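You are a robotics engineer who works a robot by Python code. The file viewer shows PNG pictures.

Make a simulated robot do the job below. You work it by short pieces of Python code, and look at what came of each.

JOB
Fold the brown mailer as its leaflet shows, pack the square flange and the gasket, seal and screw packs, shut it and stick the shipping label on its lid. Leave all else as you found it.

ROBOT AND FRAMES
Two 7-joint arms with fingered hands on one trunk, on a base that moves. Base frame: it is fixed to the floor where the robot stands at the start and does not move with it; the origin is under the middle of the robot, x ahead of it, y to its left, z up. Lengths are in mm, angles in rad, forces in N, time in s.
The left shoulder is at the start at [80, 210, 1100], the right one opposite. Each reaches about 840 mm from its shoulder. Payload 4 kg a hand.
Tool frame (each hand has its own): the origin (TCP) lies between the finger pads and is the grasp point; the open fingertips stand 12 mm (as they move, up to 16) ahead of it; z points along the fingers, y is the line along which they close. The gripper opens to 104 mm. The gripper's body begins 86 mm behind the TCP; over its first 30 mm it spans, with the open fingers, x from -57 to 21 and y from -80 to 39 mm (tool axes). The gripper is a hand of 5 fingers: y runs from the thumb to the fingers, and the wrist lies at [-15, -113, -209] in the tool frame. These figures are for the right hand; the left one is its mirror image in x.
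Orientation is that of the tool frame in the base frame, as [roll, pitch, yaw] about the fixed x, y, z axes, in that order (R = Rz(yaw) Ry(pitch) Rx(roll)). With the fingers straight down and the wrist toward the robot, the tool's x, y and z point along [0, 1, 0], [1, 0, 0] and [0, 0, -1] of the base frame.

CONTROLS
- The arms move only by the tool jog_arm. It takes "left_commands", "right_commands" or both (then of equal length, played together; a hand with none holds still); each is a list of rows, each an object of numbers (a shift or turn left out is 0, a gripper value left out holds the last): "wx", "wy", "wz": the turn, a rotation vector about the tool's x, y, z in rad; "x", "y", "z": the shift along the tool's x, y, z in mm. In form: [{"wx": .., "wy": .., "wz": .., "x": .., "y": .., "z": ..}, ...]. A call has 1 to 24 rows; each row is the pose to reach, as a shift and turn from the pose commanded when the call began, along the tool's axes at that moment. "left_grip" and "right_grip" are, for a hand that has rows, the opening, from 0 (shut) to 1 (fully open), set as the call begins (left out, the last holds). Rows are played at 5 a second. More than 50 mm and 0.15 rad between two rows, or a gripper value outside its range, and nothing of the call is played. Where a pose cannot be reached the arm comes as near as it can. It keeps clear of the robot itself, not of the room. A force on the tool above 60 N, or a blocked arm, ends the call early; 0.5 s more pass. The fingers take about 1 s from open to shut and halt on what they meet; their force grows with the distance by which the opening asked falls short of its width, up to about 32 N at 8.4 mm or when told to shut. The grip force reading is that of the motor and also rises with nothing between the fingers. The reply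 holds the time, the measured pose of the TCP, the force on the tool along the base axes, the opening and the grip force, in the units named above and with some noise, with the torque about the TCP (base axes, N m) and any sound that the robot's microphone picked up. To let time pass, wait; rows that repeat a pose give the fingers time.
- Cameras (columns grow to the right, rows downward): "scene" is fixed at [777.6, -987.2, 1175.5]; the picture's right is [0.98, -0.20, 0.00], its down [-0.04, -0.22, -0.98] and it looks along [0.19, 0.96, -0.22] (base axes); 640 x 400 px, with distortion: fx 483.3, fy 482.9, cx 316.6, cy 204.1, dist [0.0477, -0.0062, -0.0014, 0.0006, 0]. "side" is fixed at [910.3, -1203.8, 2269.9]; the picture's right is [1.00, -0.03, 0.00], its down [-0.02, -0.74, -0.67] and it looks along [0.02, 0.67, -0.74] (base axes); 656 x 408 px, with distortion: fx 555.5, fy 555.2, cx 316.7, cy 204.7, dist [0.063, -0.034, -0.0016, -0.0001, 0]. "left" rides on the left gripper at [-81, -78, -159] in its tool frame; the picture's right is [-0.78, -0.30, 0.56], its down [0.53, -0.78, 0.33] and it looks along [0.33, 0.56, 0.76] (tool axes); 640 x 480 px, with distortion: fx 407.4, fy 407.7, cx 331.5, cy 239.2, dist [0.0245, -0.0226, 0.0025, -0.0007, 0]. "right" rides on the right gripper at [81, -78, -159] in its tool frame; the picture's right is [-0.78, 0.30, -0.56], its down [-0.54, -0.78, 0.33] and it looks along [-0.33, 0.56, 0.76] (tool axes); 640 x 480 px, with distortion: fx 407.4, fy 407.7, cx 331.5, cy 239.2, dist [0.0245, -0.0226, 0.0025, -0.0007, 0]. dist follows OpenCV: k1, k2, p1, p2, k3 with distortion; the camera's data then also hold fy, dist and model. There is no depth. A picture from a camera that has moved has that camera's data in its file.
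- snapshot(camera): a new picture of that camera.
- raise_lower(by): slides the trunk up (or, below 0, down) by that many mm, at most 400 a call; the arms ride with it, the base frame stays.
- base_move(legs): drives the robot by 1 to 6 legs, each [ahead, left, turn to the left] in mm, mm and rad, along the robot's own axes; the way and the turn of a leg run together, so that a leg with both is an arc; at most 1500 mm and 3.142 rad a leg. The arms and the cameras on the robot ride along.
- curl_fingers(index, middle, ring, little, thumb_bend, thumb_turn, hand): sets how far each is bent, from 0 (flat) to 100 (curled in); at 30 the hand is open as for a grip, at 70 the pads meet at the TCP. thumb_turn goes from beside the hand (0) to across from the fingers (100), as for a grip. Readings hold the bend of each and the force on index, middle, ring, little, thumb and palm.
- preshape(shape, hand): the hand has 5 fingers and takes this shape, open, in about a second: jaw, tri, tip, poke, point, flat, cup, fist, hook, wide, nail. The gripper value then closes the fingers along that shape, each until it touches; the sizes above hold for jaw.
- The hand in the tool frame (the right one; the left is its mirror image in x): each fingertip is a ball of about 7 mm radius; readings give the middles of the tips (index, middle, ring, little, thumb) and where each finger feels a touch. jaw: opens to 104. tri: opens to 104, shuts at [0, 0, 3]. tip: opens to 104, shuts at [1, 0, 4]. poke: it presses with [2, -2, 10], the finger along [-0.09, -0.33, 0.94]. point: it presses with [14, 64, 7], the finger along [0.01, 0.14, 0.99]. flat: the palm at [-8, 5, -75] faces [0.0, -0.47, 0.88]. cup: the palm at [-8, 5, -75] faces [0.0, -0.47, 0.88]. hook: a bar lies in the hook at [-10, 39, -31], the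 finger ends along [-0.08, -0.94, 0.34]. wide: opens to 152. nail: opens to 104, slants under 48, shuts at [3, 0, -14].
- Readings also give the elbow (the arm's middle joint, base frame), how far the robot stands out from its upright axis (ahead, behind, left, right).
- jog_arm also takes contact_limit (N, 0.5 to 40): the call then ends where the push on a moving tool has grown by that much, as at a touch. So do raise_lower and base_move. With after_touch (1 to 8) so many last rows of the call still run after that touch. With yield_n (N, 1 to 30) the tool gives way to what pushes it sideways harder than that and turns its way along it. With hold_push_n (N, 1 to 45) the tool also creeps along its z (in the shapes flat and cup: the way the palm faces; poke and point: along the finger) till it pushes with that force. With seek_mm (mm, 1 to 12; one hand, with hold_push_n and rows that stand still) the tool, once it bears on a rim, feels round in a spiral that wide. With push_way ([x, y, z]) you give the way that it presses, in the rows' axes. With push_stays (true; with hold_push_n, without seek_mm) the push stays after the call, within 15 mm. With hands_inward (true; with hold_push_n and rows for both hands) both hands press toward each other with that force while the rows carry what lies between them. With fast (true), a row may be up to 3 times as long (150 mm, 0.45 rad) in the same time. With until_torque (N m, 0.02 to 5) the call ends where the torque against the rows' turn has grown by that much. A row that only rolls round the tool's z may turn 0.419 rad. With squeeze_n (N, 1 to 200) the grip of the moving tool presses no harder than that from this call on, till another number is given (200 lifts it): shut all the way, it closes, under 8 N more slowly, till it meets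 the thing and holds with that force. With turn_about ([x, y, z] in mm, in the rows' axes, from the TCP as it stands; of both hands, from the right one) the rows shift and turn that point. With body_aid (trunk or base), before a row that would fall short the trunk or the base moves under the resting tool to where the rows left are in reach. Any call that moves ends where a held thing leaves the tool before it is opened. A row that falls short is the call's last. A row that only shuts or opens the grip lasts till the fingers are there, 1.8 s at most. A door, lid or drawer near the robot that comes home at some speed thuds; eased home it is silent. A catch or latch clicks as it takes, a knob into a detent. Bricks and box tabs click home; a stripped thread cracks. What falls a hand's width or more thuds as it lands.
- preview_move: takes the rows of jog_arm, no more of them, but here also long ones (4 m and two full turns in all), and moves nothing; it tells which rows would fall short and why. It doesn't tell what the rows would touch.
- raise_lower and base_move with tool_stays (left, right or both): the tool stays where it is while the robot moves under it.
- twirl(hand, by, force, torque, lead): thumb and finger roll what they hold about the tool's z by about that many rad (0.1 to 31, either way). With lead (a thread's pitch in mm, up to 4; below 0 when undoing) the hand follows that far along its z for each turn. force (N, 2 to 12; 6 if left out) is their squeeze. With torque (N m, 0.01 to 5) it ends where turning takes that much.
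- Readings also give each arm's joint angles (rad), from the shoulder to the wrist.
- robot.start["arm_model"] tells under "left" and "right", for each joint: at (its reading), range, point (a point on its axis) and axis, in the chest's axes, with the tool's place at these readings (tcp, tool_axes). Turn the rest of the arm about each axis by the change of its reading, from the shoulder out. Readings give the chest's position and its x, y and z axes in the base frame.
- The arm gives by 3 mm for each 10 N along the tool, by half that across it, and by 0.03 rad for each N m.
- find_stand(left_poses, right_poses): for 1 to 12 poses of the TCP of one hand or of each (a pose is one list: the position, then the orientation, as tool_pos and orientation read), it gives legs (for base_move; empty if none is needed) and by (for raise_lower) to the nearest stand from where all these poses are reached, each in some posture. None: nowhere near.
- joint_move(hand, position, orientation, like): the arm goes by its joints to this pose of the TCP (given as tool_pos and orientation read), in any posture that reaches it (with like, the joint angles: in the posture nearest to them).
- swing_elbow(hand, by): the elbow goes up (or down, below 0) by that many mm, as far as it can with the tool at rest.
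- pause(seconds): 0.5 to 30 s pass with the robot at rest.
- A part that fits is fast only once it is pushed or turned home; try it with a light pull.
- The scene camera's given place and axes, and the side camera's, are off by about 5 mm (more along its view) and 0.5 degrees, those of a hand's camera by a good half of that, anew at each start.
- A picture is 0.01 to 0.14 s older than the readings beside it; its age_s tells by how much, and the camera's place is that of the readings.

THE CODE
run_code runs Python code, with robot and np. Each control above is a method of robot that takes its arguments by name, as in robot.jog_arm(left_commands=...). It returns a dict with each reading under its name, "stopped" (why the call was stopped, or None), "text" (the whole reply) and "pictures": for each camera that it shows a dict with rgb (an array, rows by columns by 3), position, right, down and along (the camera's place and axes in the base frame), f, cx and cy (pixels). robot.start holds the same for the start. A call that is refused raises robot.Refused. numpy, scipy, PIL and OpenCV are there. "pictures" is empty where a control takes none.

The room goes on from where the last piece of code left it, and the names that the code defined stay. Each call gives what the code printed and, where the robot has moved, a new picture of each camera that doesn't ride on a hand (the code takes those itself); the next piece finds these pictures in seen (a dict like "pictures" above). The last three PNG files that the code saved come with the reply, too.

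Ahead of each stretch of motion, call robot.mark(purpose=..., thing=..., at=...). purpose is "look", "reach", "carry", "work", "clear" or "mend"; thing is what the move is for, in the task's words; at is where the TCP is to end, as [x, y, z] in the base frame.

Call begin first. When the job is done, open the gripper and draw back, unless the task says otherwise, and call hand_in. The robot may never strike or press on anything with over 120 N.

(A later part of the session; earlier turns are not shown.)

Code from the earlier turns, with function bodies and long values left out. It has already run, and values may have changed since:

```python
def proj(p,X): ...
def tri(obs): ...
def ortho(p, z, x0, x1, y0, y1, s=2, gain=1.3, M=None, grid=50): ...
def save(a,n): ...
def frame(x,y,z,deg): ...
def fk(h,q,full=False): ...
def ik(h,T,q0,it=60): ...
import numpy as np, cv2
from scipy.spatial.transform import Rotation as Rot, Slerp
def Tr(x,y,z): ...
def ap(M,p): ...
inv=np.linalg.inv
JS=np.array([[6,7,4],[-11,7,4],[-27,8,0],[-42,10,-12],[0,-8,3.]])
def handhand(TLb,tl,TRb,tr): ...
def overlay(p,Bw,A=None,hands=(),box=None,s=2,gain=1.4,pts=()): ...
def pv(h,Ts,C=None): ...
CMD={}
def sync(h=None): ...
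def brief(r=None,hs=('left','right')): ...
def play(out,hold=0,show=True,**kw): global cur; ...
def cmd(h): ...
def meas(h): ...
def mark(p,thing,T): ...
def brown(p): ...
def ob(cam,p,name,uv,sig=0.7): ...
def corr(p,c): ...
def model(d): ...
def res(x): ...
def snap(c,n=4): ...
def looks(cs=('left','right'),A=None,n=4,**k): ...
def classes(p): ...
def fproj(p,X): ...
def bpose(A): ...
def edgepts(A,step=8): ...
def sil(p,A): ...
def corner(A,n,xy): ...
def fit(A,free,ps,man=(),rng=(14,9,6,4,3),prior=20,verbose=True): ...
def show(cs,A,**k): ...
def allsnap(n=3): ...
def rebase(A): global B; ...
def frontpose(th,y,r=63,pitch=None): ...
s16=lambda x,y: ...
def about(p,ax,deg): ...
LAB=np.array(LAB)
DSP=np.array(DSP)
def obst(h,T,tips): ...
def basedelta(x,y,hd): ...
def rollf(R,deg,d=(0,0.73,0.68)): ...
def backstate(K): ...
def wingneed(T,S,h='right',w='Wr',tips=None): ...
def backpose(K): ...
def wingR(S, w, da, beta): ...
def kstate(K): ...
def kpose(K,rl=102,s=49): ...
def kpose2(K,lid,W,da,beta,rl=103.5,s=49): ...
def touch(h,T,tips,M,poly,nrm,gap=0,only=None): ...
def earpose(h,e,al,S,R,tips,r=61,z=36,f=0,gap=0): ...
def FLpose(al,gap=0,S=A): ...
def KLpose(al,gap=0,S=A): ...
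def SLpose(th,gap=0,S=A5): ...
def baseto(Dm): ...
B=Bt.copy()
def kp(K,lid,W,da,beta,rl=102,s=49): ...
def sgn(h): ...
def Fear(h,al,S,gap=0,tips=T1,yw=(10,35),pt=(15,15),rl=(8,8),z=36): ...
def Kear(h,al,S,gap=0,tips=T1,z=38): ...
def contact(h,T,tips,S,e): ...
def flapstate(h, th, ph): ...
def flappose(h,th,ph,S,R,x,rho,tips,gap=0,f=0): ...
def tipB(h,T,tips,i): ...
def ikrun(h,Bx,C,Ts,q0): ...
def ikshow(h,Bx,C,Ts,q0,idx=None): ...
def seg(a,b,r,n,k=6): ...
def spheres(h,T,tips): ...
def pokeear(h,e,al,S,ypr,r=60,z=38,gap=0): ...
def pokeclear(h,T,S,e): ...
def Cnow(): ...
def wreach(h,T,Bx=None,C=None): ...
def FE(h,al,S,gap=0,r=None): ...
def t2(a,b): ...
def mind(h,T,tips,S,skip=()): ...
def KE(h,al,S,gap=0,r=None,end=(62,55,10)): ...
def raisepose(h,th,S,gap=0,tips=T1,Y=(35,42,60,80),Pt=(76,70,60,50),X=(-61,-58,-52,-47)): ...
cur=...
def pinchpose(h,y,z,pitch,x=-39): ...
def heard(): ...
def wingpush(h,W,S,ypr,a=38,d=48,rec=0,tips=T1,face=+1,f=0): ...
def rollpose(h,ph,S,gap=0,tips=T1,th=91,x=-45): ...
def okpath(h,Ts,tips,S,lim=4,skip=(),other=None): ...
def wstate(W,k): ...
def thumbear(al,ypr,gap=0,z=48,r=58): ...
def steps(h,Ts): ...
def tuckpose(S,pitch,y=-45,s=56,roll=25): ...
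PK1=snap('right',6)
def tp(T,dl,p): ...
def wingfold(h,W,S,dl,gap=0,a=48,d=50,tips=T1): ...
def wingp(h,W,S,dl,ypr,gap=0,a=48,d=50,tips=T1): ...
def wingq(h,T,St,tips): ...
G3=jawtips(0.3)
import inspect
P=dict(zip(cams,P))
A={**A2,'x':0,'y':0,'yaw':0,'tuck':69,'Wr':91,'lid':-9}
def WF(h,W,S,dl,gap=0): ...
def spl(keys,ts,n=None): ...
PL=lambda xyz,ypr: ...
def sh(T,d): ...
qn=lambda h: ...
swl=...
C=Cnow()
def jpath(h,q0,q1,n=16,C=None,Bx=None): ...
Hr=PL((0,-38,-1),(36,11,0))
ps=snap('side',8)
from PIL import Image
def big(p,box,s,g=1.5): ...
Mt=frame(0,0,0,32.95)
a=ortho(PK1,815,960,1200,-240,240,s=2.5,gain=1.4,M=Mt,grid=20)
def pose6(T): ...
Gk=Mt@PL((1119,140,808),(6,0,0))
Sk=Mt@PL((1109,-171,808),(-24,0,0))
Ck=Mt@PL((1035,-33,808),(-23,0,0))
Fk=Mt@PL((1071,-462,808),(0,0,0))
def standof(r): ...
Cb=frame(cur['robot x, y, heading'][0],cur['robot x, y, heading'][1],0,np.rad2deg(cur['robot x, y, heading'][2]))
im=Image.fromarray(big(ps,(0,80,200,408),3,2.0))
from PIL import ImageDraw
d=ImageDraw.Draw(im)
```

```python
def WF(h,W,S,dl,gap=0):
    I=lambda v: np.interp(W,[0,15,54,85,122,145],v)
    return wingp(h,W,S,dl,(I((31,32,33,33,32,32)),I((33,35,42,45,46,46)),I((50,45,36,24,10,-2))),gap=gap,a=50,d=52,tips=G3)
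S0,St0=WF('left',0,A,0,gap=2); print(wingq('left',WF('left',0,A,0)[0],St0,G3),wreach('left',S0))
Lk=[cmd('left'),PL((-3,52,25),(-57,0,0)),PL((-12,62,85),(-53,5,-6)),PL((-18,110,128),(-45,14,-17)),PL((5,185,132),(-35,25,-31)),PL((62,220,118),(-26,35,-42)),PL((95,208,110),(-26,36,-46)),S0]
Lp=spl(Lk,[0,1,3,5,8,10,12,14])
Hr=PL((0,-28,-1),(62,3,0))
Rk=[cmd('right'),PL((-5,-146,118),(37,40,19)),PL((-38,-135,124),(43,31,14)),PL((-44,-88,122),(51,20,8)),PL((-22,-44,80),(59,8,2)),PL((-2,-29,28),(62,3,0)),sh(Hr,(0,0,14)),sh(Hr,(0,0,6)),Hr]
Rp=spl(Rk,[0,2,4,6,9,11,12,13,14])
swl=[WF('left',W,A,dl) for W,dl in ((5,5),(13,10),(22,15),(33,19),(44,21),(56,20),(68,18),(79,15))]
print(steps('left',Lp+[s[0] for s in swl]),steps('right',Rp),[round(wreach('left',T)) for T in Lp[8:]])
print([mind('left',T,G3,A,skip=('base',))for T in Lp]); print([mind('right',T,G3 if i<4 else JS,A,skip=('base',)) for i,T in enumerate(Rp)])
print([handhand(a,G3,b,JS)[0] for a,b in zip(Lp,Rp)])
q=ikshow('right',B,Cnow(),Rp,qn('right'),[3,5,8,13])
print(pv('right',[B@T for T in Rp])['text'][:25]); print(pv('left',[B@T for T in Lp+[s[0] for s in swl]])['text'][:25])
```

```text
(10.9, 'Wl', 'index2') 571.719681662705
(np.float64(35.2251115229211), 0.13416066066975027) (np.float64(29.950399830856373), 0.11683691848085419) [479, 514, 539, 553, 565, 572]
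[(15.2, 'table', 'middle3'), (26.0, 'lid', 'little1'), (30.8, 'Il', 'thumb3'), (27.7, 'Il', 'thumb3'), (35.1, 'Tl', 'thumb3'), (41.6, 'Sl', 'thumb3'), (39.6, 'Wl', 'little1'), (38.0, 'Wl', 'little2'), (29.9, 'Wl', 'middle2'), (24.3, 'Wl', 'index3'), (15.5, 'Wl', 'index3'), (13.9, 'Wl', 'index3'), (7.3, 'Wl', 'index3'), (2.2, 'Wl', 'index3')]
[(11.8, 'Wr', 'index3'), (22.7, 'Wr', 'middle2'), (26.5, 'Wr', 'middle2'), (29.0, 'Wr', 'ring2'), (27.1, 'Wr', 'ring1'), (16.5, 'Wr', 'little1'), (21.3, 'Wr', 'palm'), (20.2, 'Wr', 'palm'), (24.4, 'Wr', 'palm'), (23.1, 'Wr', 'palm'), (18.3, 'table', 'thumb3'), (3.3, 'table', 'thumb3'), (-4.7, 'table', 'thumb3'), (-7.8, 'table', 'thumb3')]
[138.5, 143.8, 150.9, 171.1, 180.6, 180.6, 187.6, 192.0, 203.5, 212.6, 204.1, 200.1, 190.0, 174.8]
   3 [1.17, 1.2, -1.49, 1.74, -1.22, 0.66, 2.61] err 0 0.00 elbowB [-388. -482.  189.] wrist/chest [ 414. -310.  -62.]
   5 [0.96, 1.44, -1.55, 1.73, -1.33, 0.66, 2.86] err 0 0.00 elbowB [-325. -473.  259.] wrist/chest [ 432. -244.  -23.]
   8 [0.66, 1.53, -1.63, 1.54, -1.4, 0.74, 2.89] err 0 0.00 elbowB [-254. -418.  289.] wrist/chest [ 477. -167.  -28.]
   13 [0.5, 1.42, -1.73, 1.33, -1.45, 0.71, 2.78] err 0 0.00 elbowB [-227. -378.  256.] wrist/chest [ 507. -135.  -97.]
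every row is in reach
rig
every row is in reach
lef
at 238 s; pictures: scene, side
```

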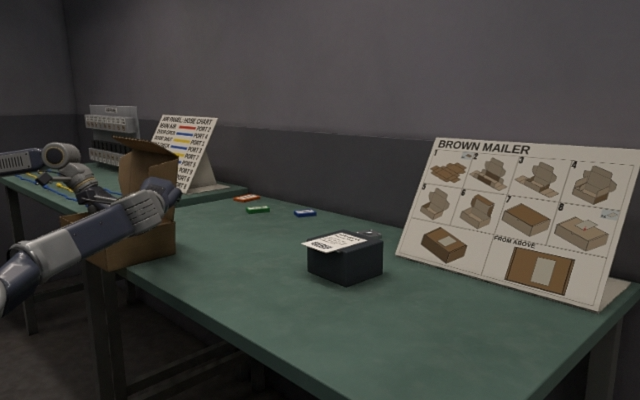

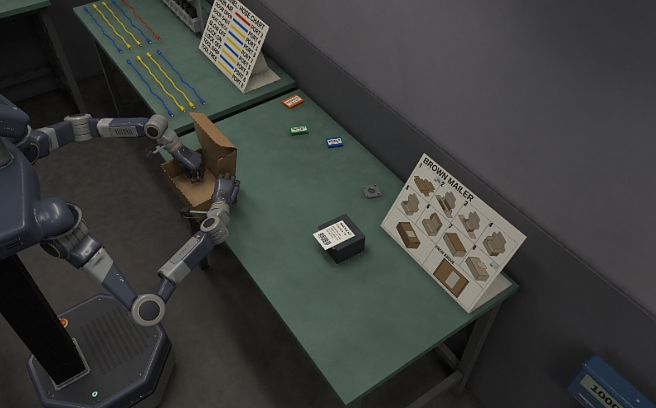

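```python
mark('reach','left lid wing of the mailer',Lp[-1])
r=play({'left':Lp,'right':Rp},left_grip=0.3,right_grip=0)
CR=B@Hr; CMD['right']=CR.copy() if np.allclose(CMD['left'][:3,3],(B@Lp[-1])[:3,3],atol=13) else CMD['right']
print(np.round(cmd('right')[:3,3],1))
allsnap(3)
A4=fit(A,['x','y','yaw','lid'],[P['side'],P['scene'],P['left']])
show(['side','left'],A4)
```

```text
t 242.4 stopped: None []
  left tcp [ 91.1 180.8 107.4] ypr [-30.9  33.1 -49.9] cmd-meas [-0.1  0.4  1.5] F [0.2 0.2 0.6] w 30.5 ff [0.1, 0.0, 0.1, 0.0, 0.0, 0.0]
    tips [[103.0, 165.8, 121.4], [114.1, 171.6, 111.1], [126.9, 180.5, 102.4], [140.8, 195.3, 100.1], [73.5, 188.5, 93.2]] elbow [-257.  355.  149.] q [0.57, 1.1, -0.72, 0.53, 2.1, -1.42, -0.91]
  right tcp [  1.7 -21.7  12.9] ypr [62.2  4.3 -0. ] cmd-meas [0. 0. 0.] F [-3.4  1.8 26.2] w 0.0 ff [0.0, 0.0, 0.1, 0.0, 0.1, 0.0]
    tips [[-3.7, -19.0, 10.3], [14.4, -25.0, 10.7], [28.8, -31.3, 13.4], [41.2, -36.5, 25.2], [4.9, -19.7, 13.0]] elbow [-229. -379.  253.] q [0.52, 1.41, -1.69, 1.35, -1.46, 0.73, 2.79]
  note: ["left joints allow a turn about the tool's z of: [0.175, -2.443]", "right joints allow a turn about the tool's z of: [0.0, -1.571]"]
[  0. -28.  -1.]
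fit {'x': '1.7(0.2)', 'y': '2.0(0.2)', 'yaw': '-0.0(0.1)', 'lid': '-7.7(0.2)'} n [301, 151, 48] med 0.65
at 243 s; pictures: scene, side, a.png, b.png
```

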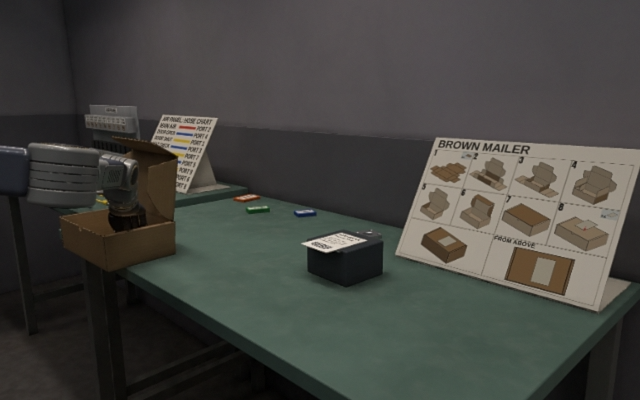

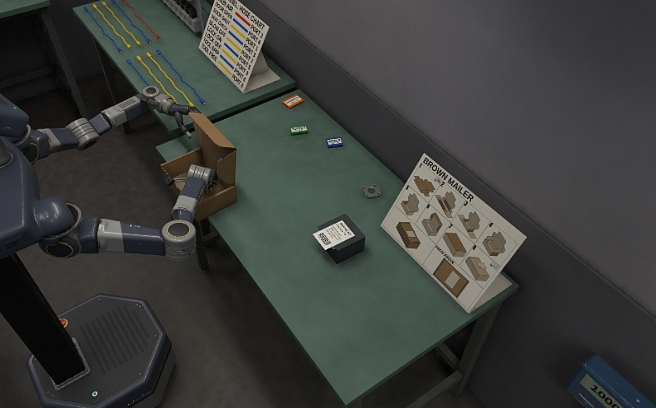

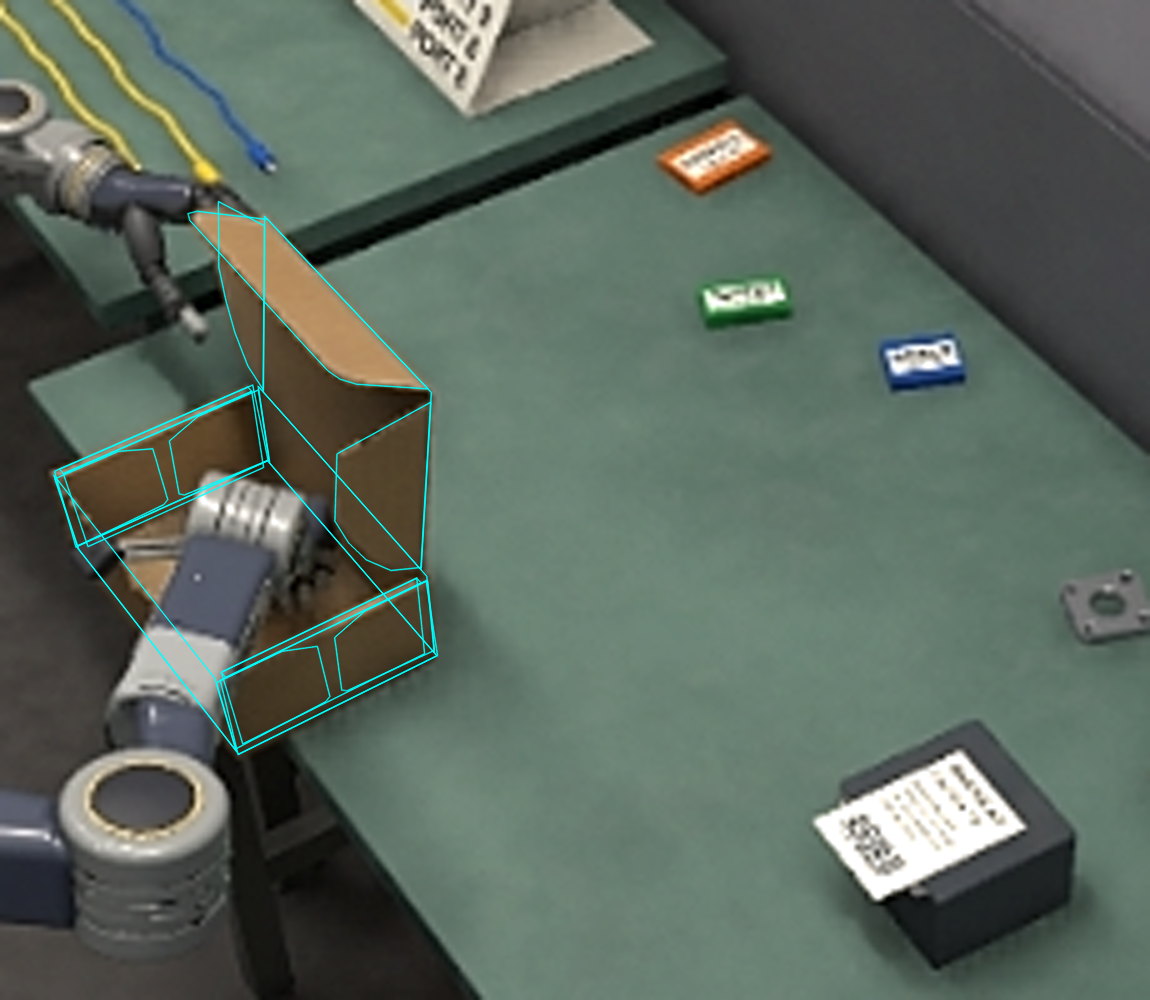

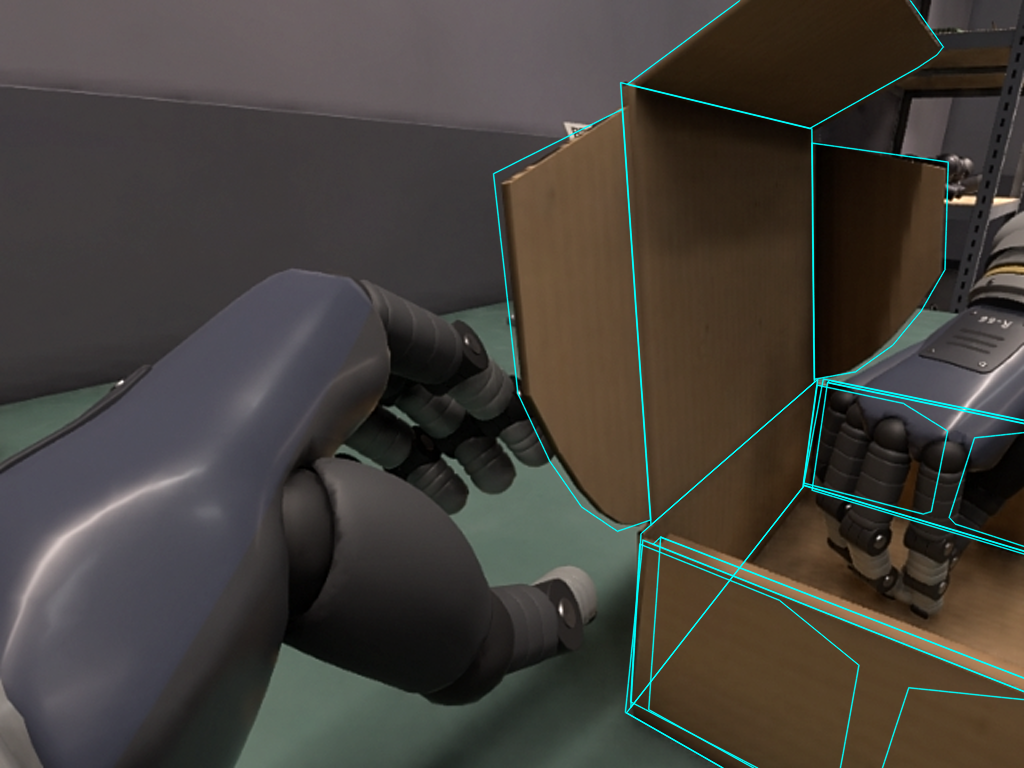

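```python
A['lid']=-8.5
def WL(W,lid,a=53,d=51):
    I=lambda v: np.interp(W,[0,15,54,85,122,145],v)
    return wingp('left',W,A,lid-A['lid'],(I((31,32,33,33,32,32)),I((33,35,42,45,46,46)),I((50,45,36,24,10,-2))),gap=0,a=a,d=d,tips=G3)
s1=[WL(W,l) for W,l in ((4,-5),(12,0),(21,5),(32,9),(44,11),(56,11),(68,9),(80,6))]
s2=[WL(W,l) for W,l in ((92,3),(104,0),(115,-3),(125,-4),(133,-5),(137,-5),(137,-5),(126,-5),(112,-5),(98,-6),(84,-7))]
for s in (s1,s2):
    print([wingq('left',T,S,G3) for T,S in s], min(handhand(T,G3,meas('right'),JS)[0] for T,S in s))
Ts=[s[0] for s in s1+s2]; print(steps('left',Ts)); assert steps('left',Ts)[1]<0.15
assert min(wingq('left',T,S,G3)[0] for T,S in s1+s2)>6
mark('work','left lid wing of the mailer',Ts[-1])
r=play({'left':Ts[:8]}); CMD['right']=CR.copy()
ff=cur['left_finger forces']; print(ff)
if r['stopped'] is None and 0.8<ff[0]<4.5 and np.linalg.norm(meas('right')[:2,3]-[1.7,-21.7])<3:
    r=play({'left':Ts[8:]}); CMD['right']=CR.copy()
allsnap(3)
A4=fit({**A,'Wl':90},['x','y','yaw','lid'],[P['side'],P['scene']])
show(['side','left'],A4)
```

```text
[(13.7, 'Wl', 'index2'), (17.4, 'Wl', 'index2'), (20.9, 'Wl', 'index2'), (23.5, 'Wl', 'index2'), (24.3, 'Wl', 'index2'), (23.7, 'Wl', 'index2'), (21.5, 'Wl', 'index2'), (19.4, 'Wl', 'index2')] 115.6
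[(16.8, 'Tl', 'thumb3'), (13.9, 'Sl', 'thumb3'), (15.5, 'Tl', 'thumb3'), (14.3, 'Wl', 'middle3'), (11.6, 'Wl', 'middle3'), (10.2, 'Wl', 'middle3'), (10.2, 'Wl', 'middle3'), (13.9, 'Wl', 'middle3'), (17.1, 'Tl', 'thumb3'), (18.2, 'Wl', 'index2'), (18.1, 'Wl', 'index2')] 74.7
(np.float64(13.240052090834846), 0.10600503859835204)
t 245.0 stopped: None []
  left tcp [ 20.3 148.6 109.5] ypr [-32.9  44.4 -26. ] cmd-meas [ 0.3 -2.2  1. ] F [0.7 2.7 0. ] w 29.9 ff [2.2, 0.0, 0.1, 0.0, 0.0, 0.1]
    tips [[28.5, 134.6, 123.5], [42.6, 143.5, 119.7], [54.8, 156.2, 117.1], [64.6, 173.5, 121.8], [6.6, 155.6, 91.2]] elbow [-376.  357.   53.] q [0.94, 0.67, -0.87, 1.45, 1.78, -1.01, -0.83]
  right tcp [  4.  -22.3  10.4] ypr [62.1  4.3 -0.3] cmd-meas [ -4.   -5.7 -11.4] F [ 0.5  3.2 24.7] w 0.0 ff [0.1, 0.0, 0.0, 0.1, 0.0, 0.0]
    tips [[-2.9, -20.2, 8.8], [11.7, -24.3, 8.4], [29.1, -32.5, 10.1], [43.4, -37.2, 22.9], [6.0, -19.3, 11.6]] elbow [-229. -379.  253.] q [0.52, 1.42, -1.69, 1.35, -1.47, 0.73, 2.79]
  note: ["left joints allow a turn about the tool's z of: [2.269, -3.491]"]
[2.2, 0.0, 0.1, 0.0, 0.0, 0.1]
t 247.9 stopped: None []
  left tcp [ 32.7 143.9 120.2] ypr [-33.3  44.9 -24.4] cmd-meas [-0.7 -0.9  0.9] F [-0.2  0.2 -0.2] w 30.6 ff [0.0, 0.1, 0.0, 0.0, 0.0, 0.1]
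    tips [[42.8, 128.8, 135.8], [54.9, 138.9, 130.7], [66.9, 151.9, 128.6], [76.4, 169.2, 133.6], [19.2, 150.9, 101.7]] elbow [-369.  364.   61.] q [0.92, 0.71, -0.89, 1.44, 1.78, -0.96, -0.81]
  right tcp [  3.9 -22.5  10.4] ypr [62.2  4.3 -0.2] cmd-meas [ -3.9  -5.5 -11.4] F [ 1.4  3.6 24.7] w 0.0 ff [0.0, 0.0, 0.0, 0.0, 0.0, 0.0]
    tips [[-2.9, -20.5, 8.8], [11.7, -24.5, 8.4], [29.1, -32.7, 10.1], [43.4, -37.4, 22.9], [6.0, -19.5, 11.6]] elbow [-229. -379.  253.] q [0.52, 1.42, -1.69, 1.35, -1.47, 0.73, 2.79]
  note: ["left joints allow a turn about the tool's z of: [2.269, -3.491]"]
fit {'x': '-0.5(0.4)', 'y': '1.8(0.3)', 'yaw': '-0.7(0.2)', 'lid': '-2.8(0.2)'} n [282, 153] med 0.64
at 248 s; pictures: scene, side, a.png, b.png
```

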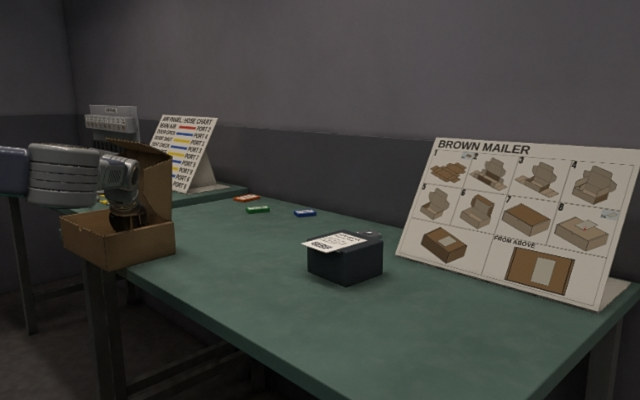

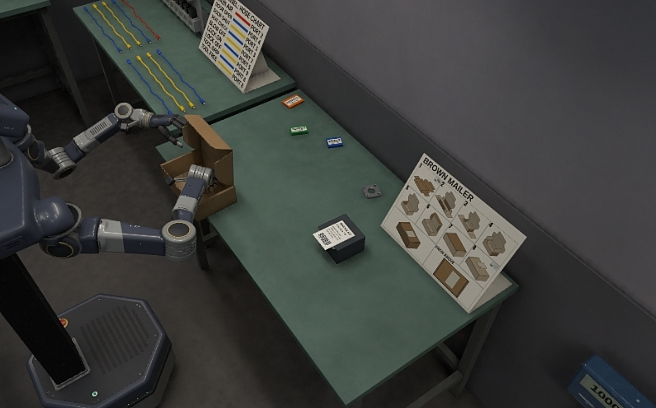

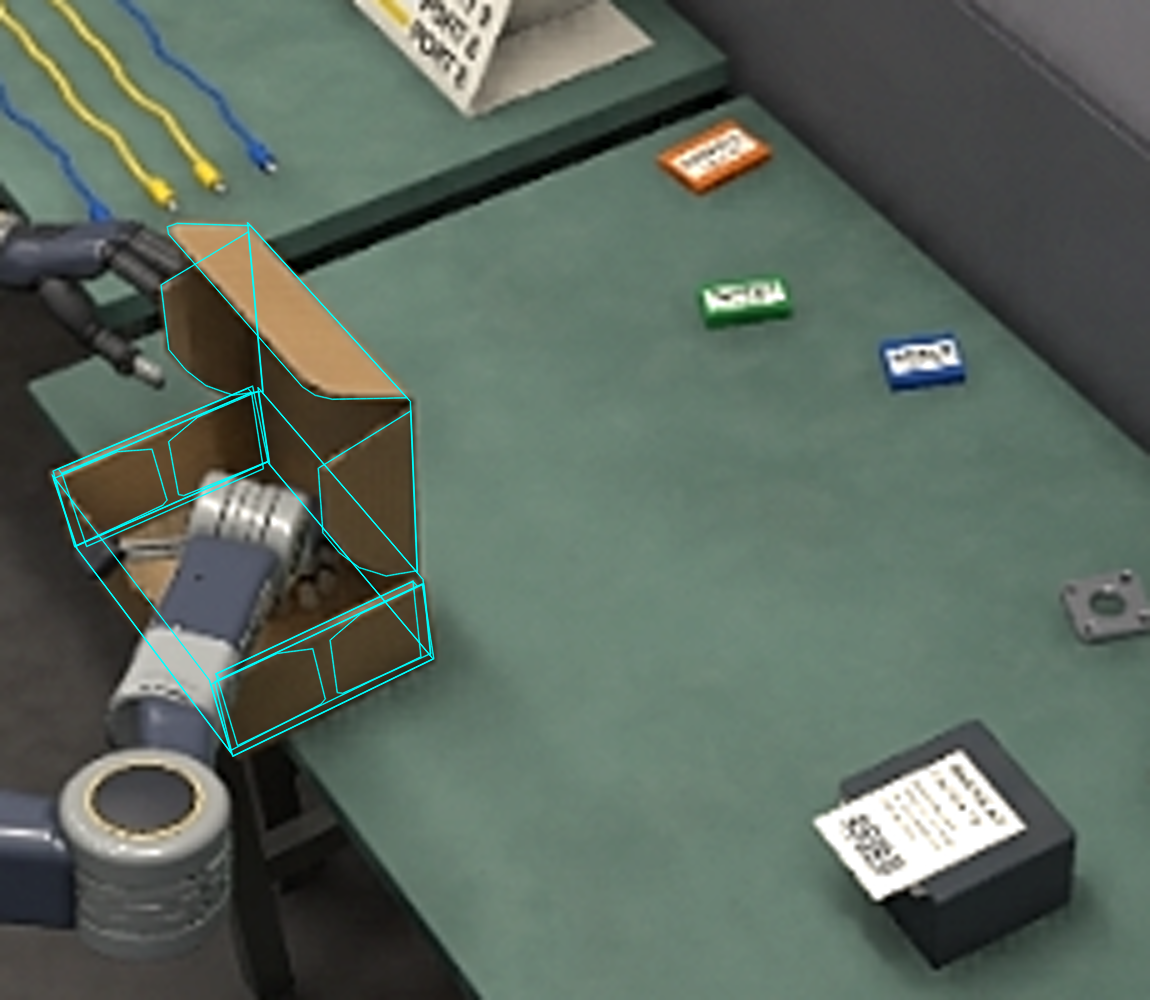

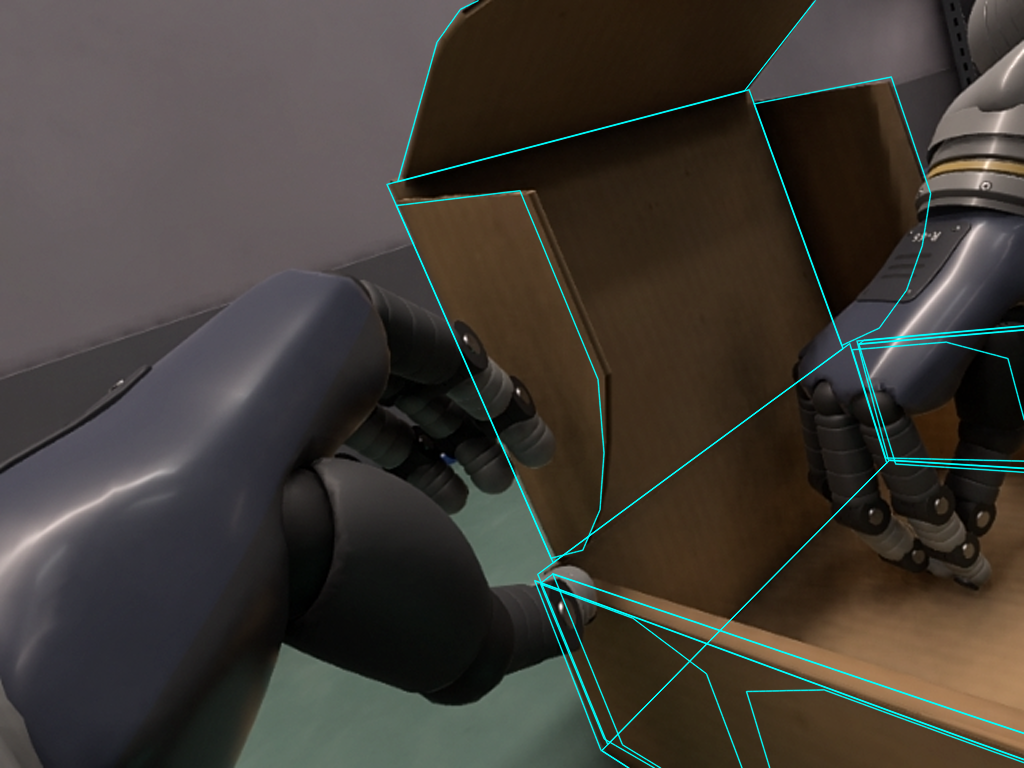

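```python
A['Wl']=93; A['lid']=-3
Lp=spl([cmd('left'),PL((22,185,128),(-28,38,-19))],[0,3])
Rp=spl([cmd('right'),PL((3,-23.5,7.6),(62,3.6,0))],[0,3])
okpath('left',Lp,G3,A); print(steps('left',Lp))
mark('clear','left lid wing of the mailer',Lp[-1])
r=play({'left':Lp,'right':Rp})
x0,y0,h0=cur['robot x, y, heading']
dW=Mt[:2,:2]@(np.array([800,-280])-ap(inv(Mt),B[:3,3])[:2])
leg=[float(dW@[np.cos(h0),np.sin(h0)]),float(dW@[-np.sin(h0),np.cos(h0)]),0.0]; print(leg)
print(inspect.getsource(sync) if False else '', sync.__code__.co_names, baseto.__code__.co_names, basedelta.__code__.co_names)
```

```text
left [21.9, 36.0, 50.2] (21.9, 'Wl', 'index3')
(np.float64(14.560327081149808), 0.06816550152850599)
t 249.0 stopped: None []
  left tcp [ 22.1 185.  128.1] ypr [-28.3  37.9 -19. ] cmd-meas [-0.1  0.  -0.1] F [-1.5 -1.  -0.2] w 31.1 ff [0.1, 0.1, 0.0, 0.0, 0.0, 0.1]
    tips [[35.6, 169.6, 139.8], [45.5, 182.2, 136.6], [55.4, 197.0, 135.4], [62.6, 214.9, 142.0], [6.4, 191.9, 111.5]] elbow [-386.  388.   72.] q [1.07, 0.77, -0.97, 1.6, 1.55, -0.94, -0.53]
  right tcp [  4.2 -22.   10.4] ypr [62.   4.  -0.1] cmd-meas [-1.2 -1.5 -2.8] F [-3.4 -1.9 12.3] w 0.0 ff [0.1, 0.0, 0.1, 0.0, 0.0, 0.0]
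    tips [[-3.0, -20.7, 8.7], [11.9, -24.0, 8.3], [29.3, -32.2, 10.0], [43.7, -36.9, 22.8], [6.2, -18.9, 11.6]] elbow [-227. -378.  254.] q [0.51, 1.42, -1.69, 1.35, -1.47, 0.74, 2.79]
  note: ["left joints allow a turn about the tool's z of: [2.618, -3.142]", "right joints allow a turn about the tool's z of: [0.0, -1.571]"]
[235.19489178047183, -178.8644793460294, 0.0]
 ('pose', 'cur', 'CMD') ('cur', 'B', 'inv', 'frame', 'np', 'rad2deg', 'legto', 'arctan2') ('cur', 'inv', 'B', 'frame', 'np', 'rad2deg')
at 249 s; pictures: scene, side
```

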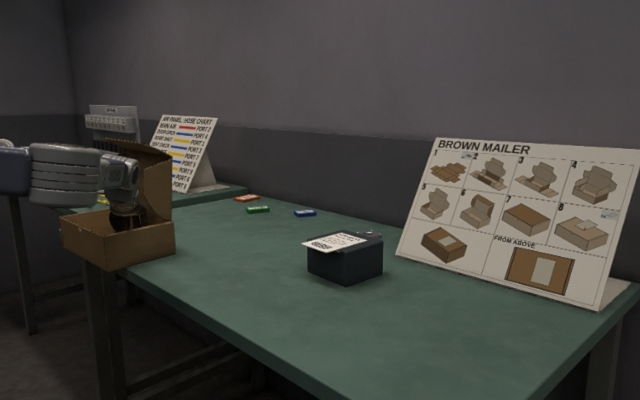

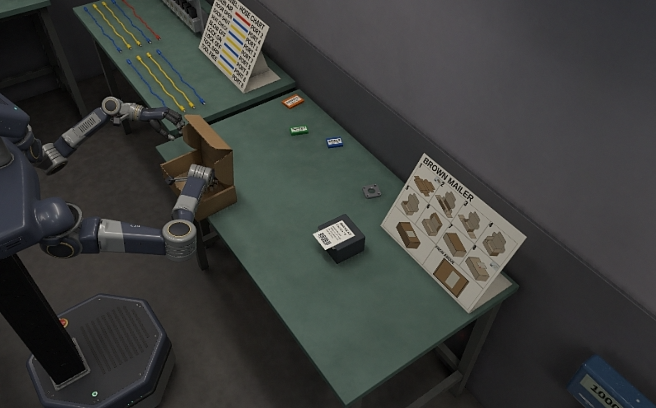

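```python
print(np.round(B[:3,3],1),np.round(ap(inv(Mt),B[:3,3]),1))
Dm=Tr(leg[0],leg[1],0)
C0=Cnow(); Trel=inv(B)@CMD['right']; Tm0=meas('right')
robot.mark(purpose='carry',thing='brown mailer',at=[float(v) for v in (C0@Dm@inv(C0)@B@Tm0)[:3,3]])
cur=robot.base_move(legs=[leg])
print(cur['stopped'],cur['time_s'],cur['robot x, y, heading'],cur['right_force'])
C1=Cnow(); Dw=C1@inv(C0); Dw[2,3]=0
for h in ('left','right'): CMD[h]=Dw@CMD[h]
B=Dw@B
brief()
allsnap(3)
A4=fit(A,['x','y','yaw','lid'],[P['side'],P['scene'],P['left']])
show(['left'],A4)
save(overlay(P['side'],B@bpose(A4),A4,box=(200,90,430,290),s=5),'b.png')
save(overlay(P['scene'],B@bpose(A4),A4,box=(130,110,410,330),s=4.5),'c.png')
```

```text
[528.6 216.2 801.5] [ 561.1 -106.1  801.5]
None 259.7 [372.6, -116.5, 0.598] [-3.3, 1.4, 10.0]
t 259.7 stopped: None []
  left tcp [ 22.6 183.6 127.7] ypr [-28.4  37.9 -19. ] cmd-meas [-0.6  1.4  0.3] F [-0.4  0.  -0.3] w 31.1 ff [0.1, 0.0, 0.0, 0.1, 0.0, 0.0]
    tips [[36.1, 168.2, 139.4], [46.0, 180.8, 136.2], [55.9, 195.6, 135.0], [63.2, 213.4, 141.6], [7.0, 190.5, 111.1]] elbow [-387.  386.   73.] q [1.07, 0.76, -0.97, 1.6, 1.56, -0.94, -0.53]
  right tcp [  3.3 -22.1  11.6] ypr [62.2  4.2 -0.2] cmd-meas [-0.3 -1.4 -4. ] F [-1.9  3.  10. ] w 0.0 ff [0.1, 0.1, 0.1, 0.5, 0.1, 0.0]
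    tips [[-3.3, -19.0, 7.7], [11.1, -24.1, 9.6], [28.5, -32.3, 11.3], [41.9, -38.3, 24.5], [5.4, -19.1, 12.8]] elbow [-228. -384.  255.] q [0.5, 1.42, -1.69, 1.35, -1.46, 0.73, 2.79]
fit {'x': '-19.8(0.2)', 'y': '11.4(0.2)', 'yaw': '6.7(0.1)', 'lid': '-2.1(0.2)'} n [324, 271, 37] med 0.65
at 260 s; pictures: scene, side, a.png, b.png, c.png
```

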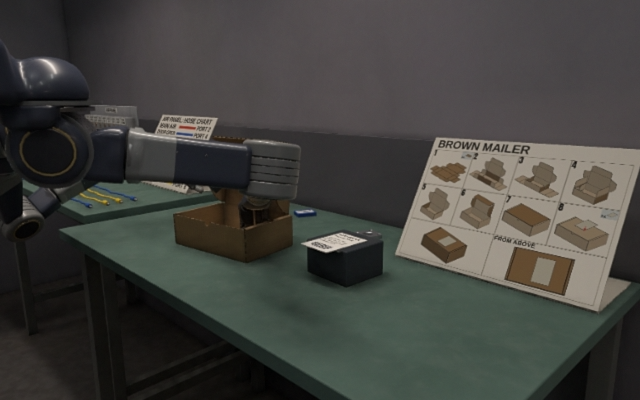

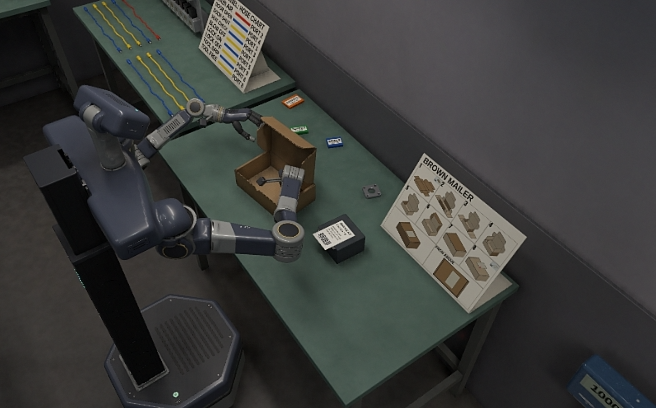

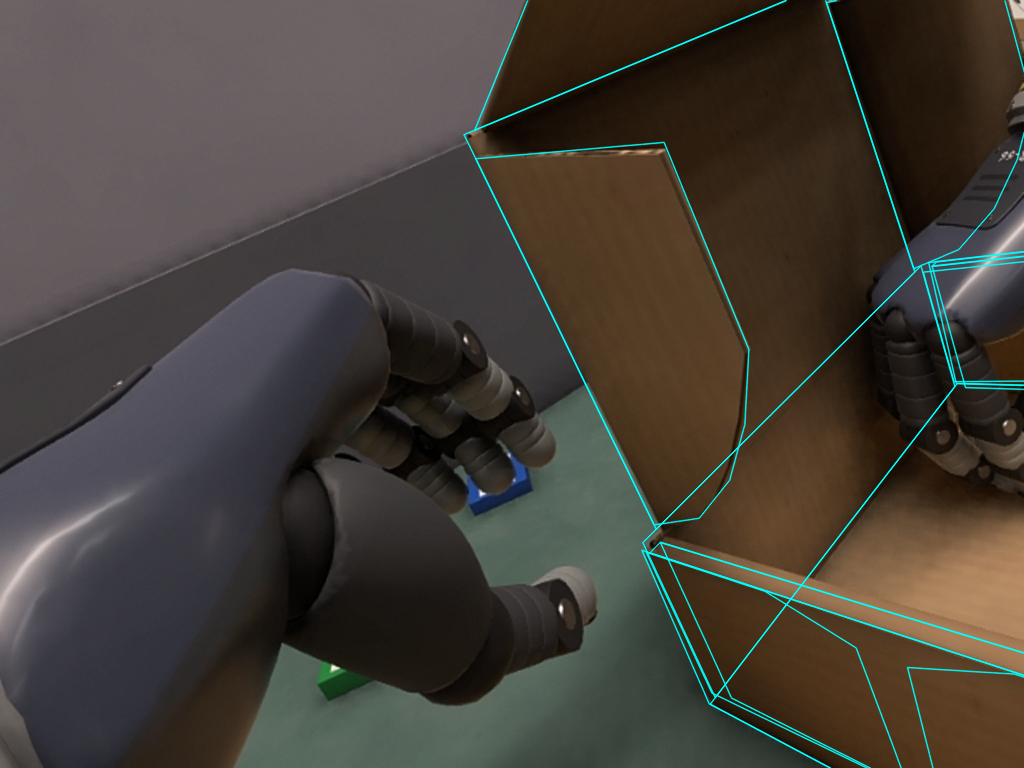

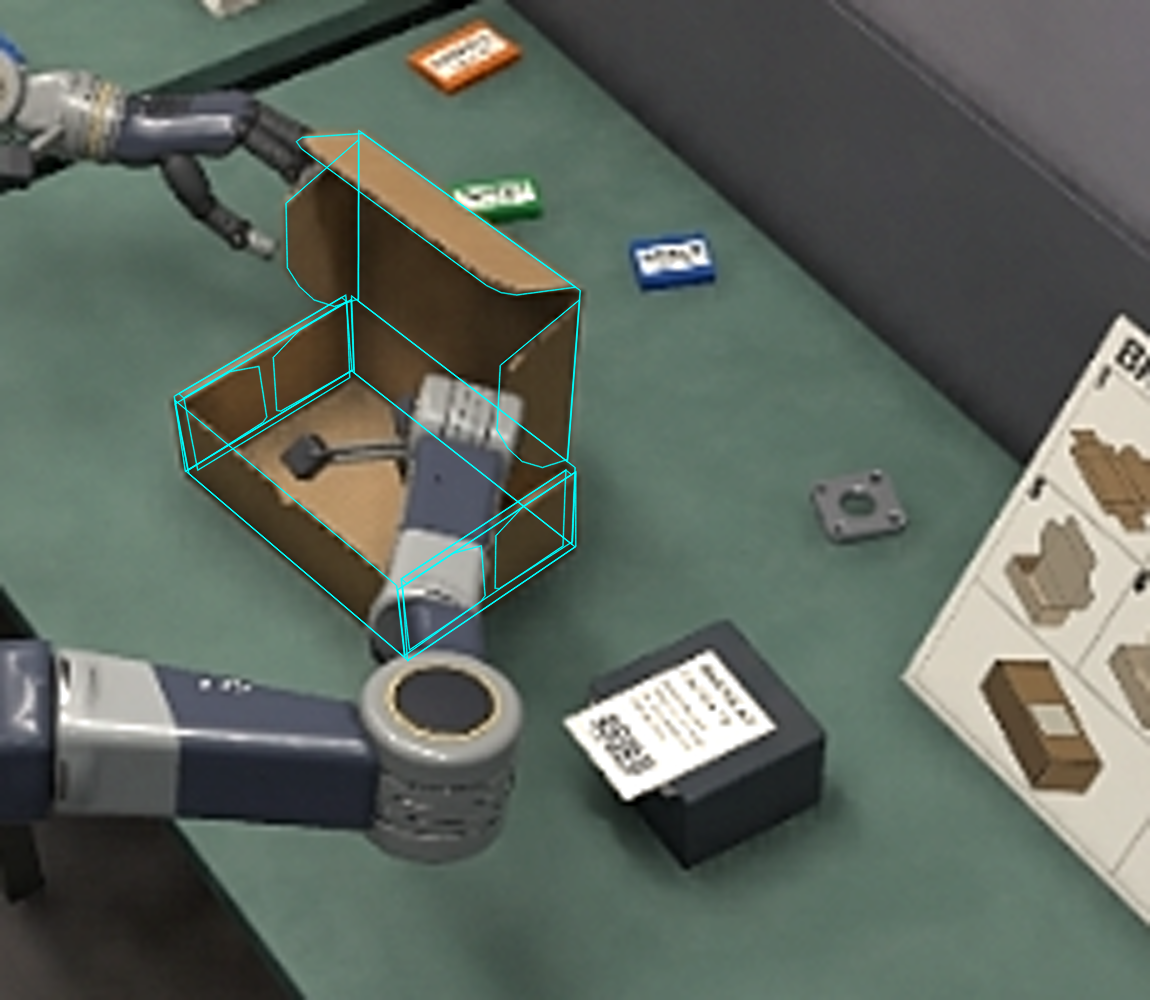

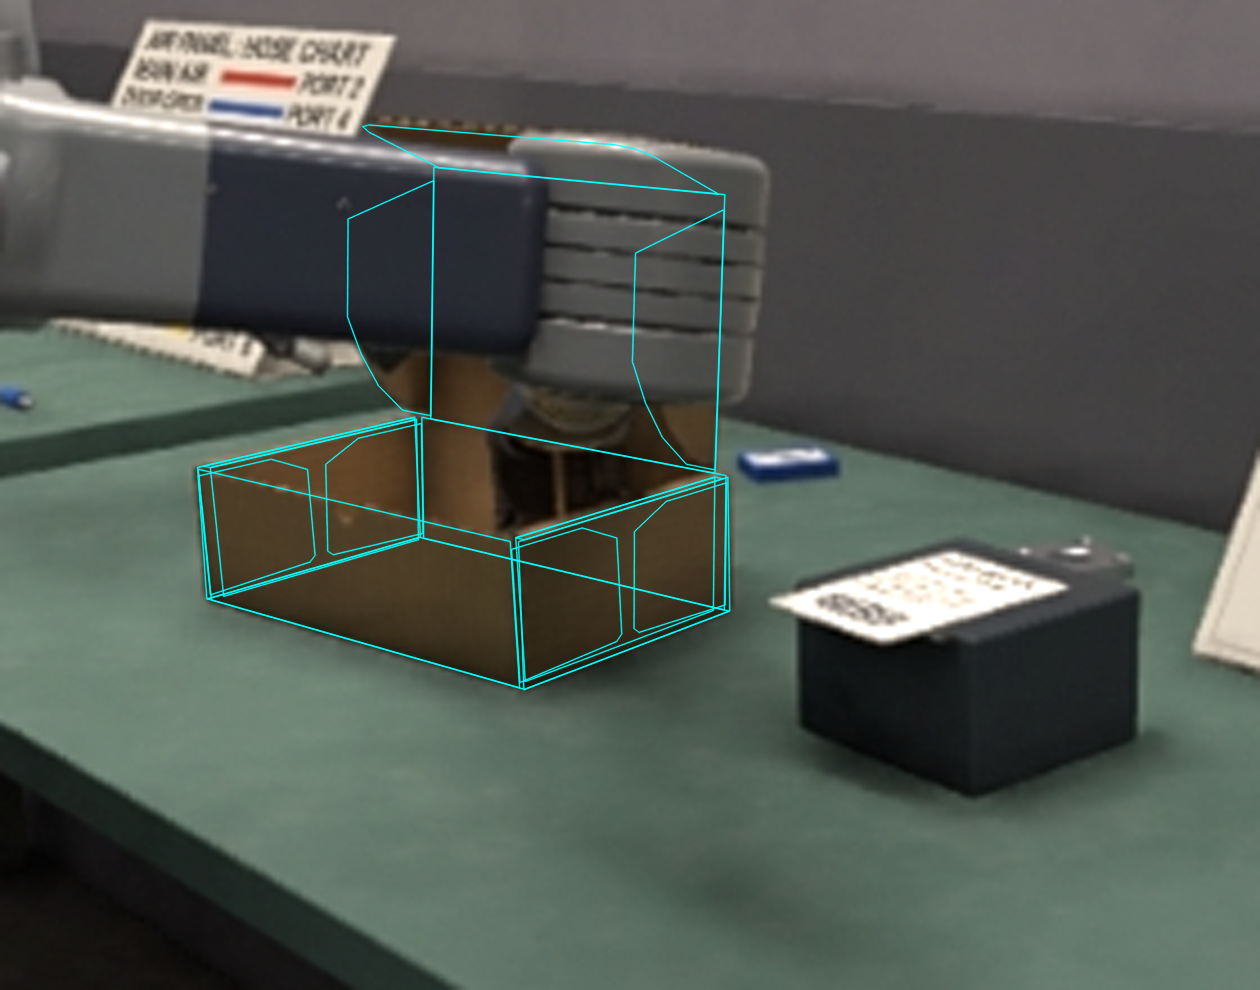

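```python
A=rebase(A4) or A
print(A)
print(np.round(B[:3,3],1),np.round(ap(inv(Mt),B[:3,3]),1),np.rad2deg(np.arctan2(B[1,0],B[0,0])))
brief()
print(mind('right',meas('right'),JS,A,skip=('base','table')) , contact('right',meas('right'),JS,A,'Wr'), contact('right',meas('right'),JS,A,'lid'))
save(overlay(P['right'],B,A,s=1.6),'a.png')
save(overlay(P['left'],B,A,box=(440,0,640,200),s=4),'b.png')
save(big(P['side'],(270,130,330,200),14,1.5),'c.png')
```

```text
{'F': 88, 'z': 1, 'K': np.float64(87.69279572769432), 'lid': np.float64(-2.1116390915118646), 'Wr': 91, 'Fr': 90, 'Kr': 90, 'Fl': 90, 'Kl': 90, 'Sl': 90, 'Il': 180, 'Sr': 90, 'Ir': 180, 'tuck': 69, 'Wl': 93}
[802.3 204.4 801.5] [ 784.5 -264.9  801.5] 41.534950188237914
t 259.7 stopped: None []
  left tcp [ 62.3 166.  127.7] ypr [-35.1  37.9 -19. ] cmd-meas [-0.5  1.5  0.3] F [-0.4  0.  -0.3] w 31.1 ff [0.1, 0.0, 0.0, 0.1, 0.0, 0.0]
    tips [[73.9, 149.2, 139.4], [85.2, 160.5, 136.2], [96.8, 174.1, 135.0], [106.1, 191.0, 141.6], [47.6, 174.8, 111.1]] elbow [-321.  415.   73.] q [1.07, 0.76, -0.97, 1.6, 1.56, -0.94, -0.53]
  right tcp [ 19.1 -36.   11.6] ypr [55.4  4.2 -0.2] cmd-meas [-0.5 -1.3 -4. ] F [-1.5  3.2 10. ] w 0.0 ff [0.1, 0.1, 0.1, 0.5, 0.1, 0.0]
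    tips [[12.8, -32.1, 7.7], [26.6, -38.9, 9.6], [42.9, -49.1, 11.3], [55.5, -56.5, 24.5], [21.5, -33.2, 12.8]] elbow [-253. -368.  255.] q [0.5, 1.42, -1.69, 1.35, -1.46, 0.73, 2.79]
(-3.5, 'Wr', 'flange') ('flange', [74.0, -103.0, 2.0]) ('little1', [-4.0, -46.0, 16.0])
at 260 s; pictures: a.png, b.png, c.png
```

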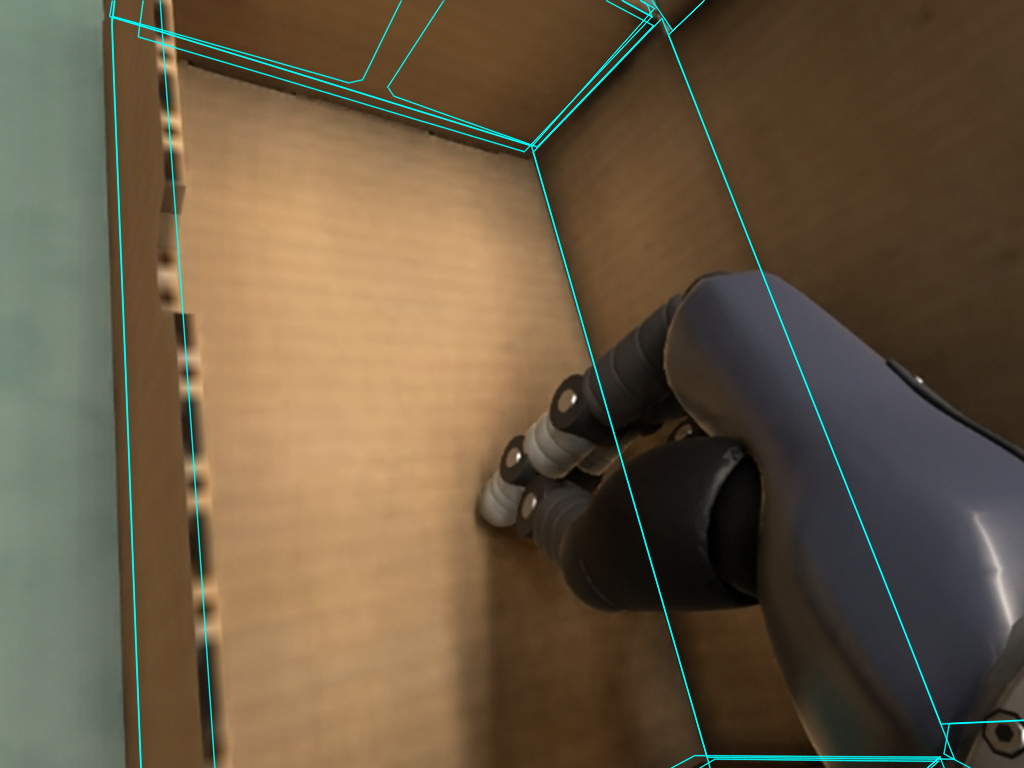

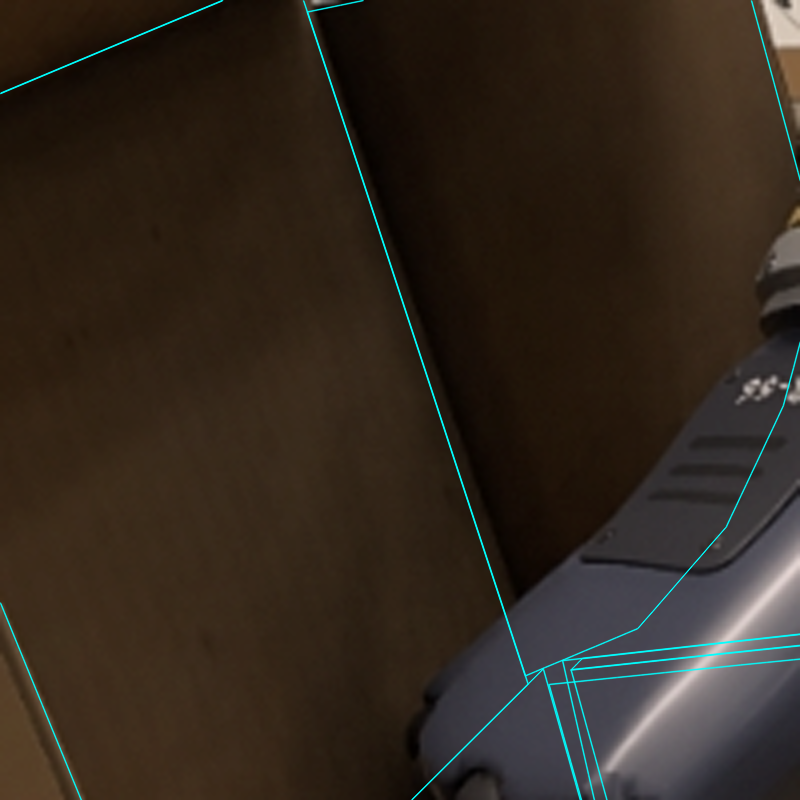

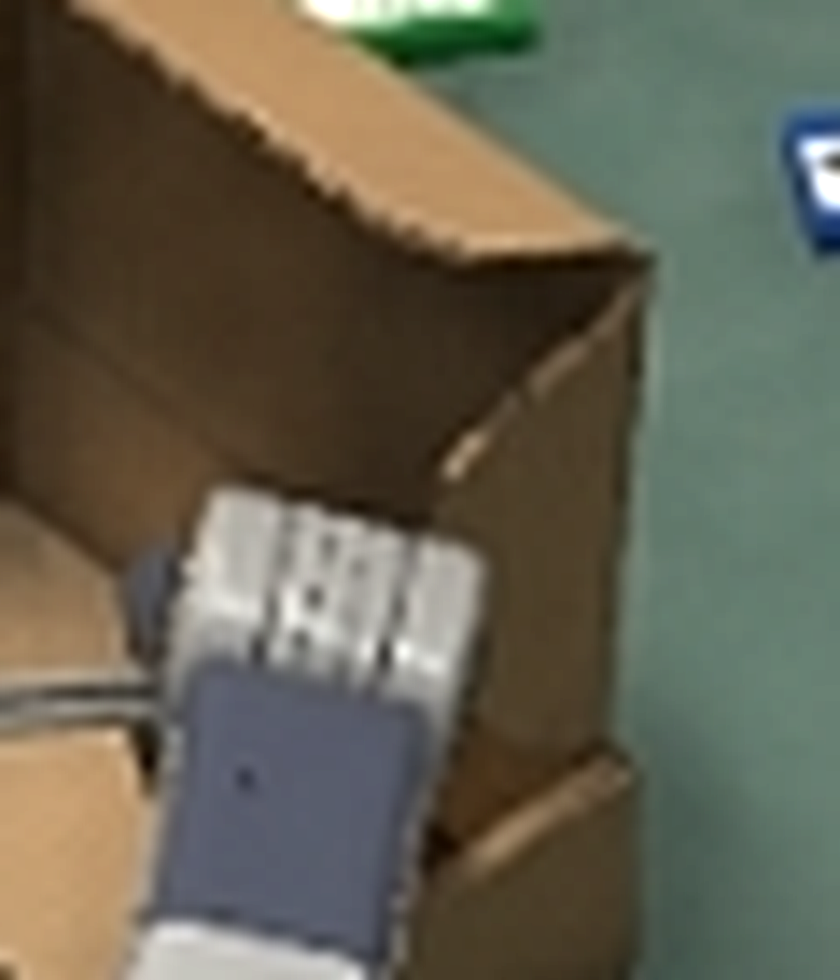

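```python
ps=snap('side',8); pc=snap('scene',8)
iM=inv(Mt)
for nm,a,b in (('BL',(381,225),(396,254)),('TL',(424,154),(437,138)),('TR',(526,236),(634,152)),('BR',(470,312),(600,311))):
    X=tri([(ps,a),(pc,b)]); X=X[0] if isinstance(X,tuple) else X
    print(nm,np.round(ap(iM,np.array(X)[:3])))
print('stand',np.round(ap(iM,np.array(DSP[:4]))).tolist()); print('label',np.round(ap(iM,np.array(LAB))).tolist())
save(ortho(ps,808,1000,1140,-540,-390,s=6,gain=1.6,M=Mt,grid=20),'a.png')
save(big(pc,(350,222,392,246),24,2.0),'b.png')
print(sorted(set(spheres('right',np.eye(4),JS)[2])))
```

```text
BL [ 998. -613.  808.]
TL [1141. -617. 1067.]
TR [ 1150. -1021.  1063.]
BR [ 1002. -1033.   808.]
stand [[781.0, -543.0, 876.0], [889.0, -547.0, 876.0], [881.0, -664.0, 879.0], [774.0, -658.0, 878.0]]
label [[749.0, -558.0, 876.0], [863.0, -565.0, 879.0], [858.0, -642.0, 879.0], [746.0, -633.0, 876.0]]
['cam', 'camarm', 'flange', 'index1', 'index2', 'index3', 'little1', 'little2', 'little3', 'middle1', 'middle2', 'middle3', 'palm', 'ring1', 'ring2', 'ring3', 'thumb1', 'thumb2', 'thumb3', 'wrist']
at 260 s; pictures: a.png, b.png
```

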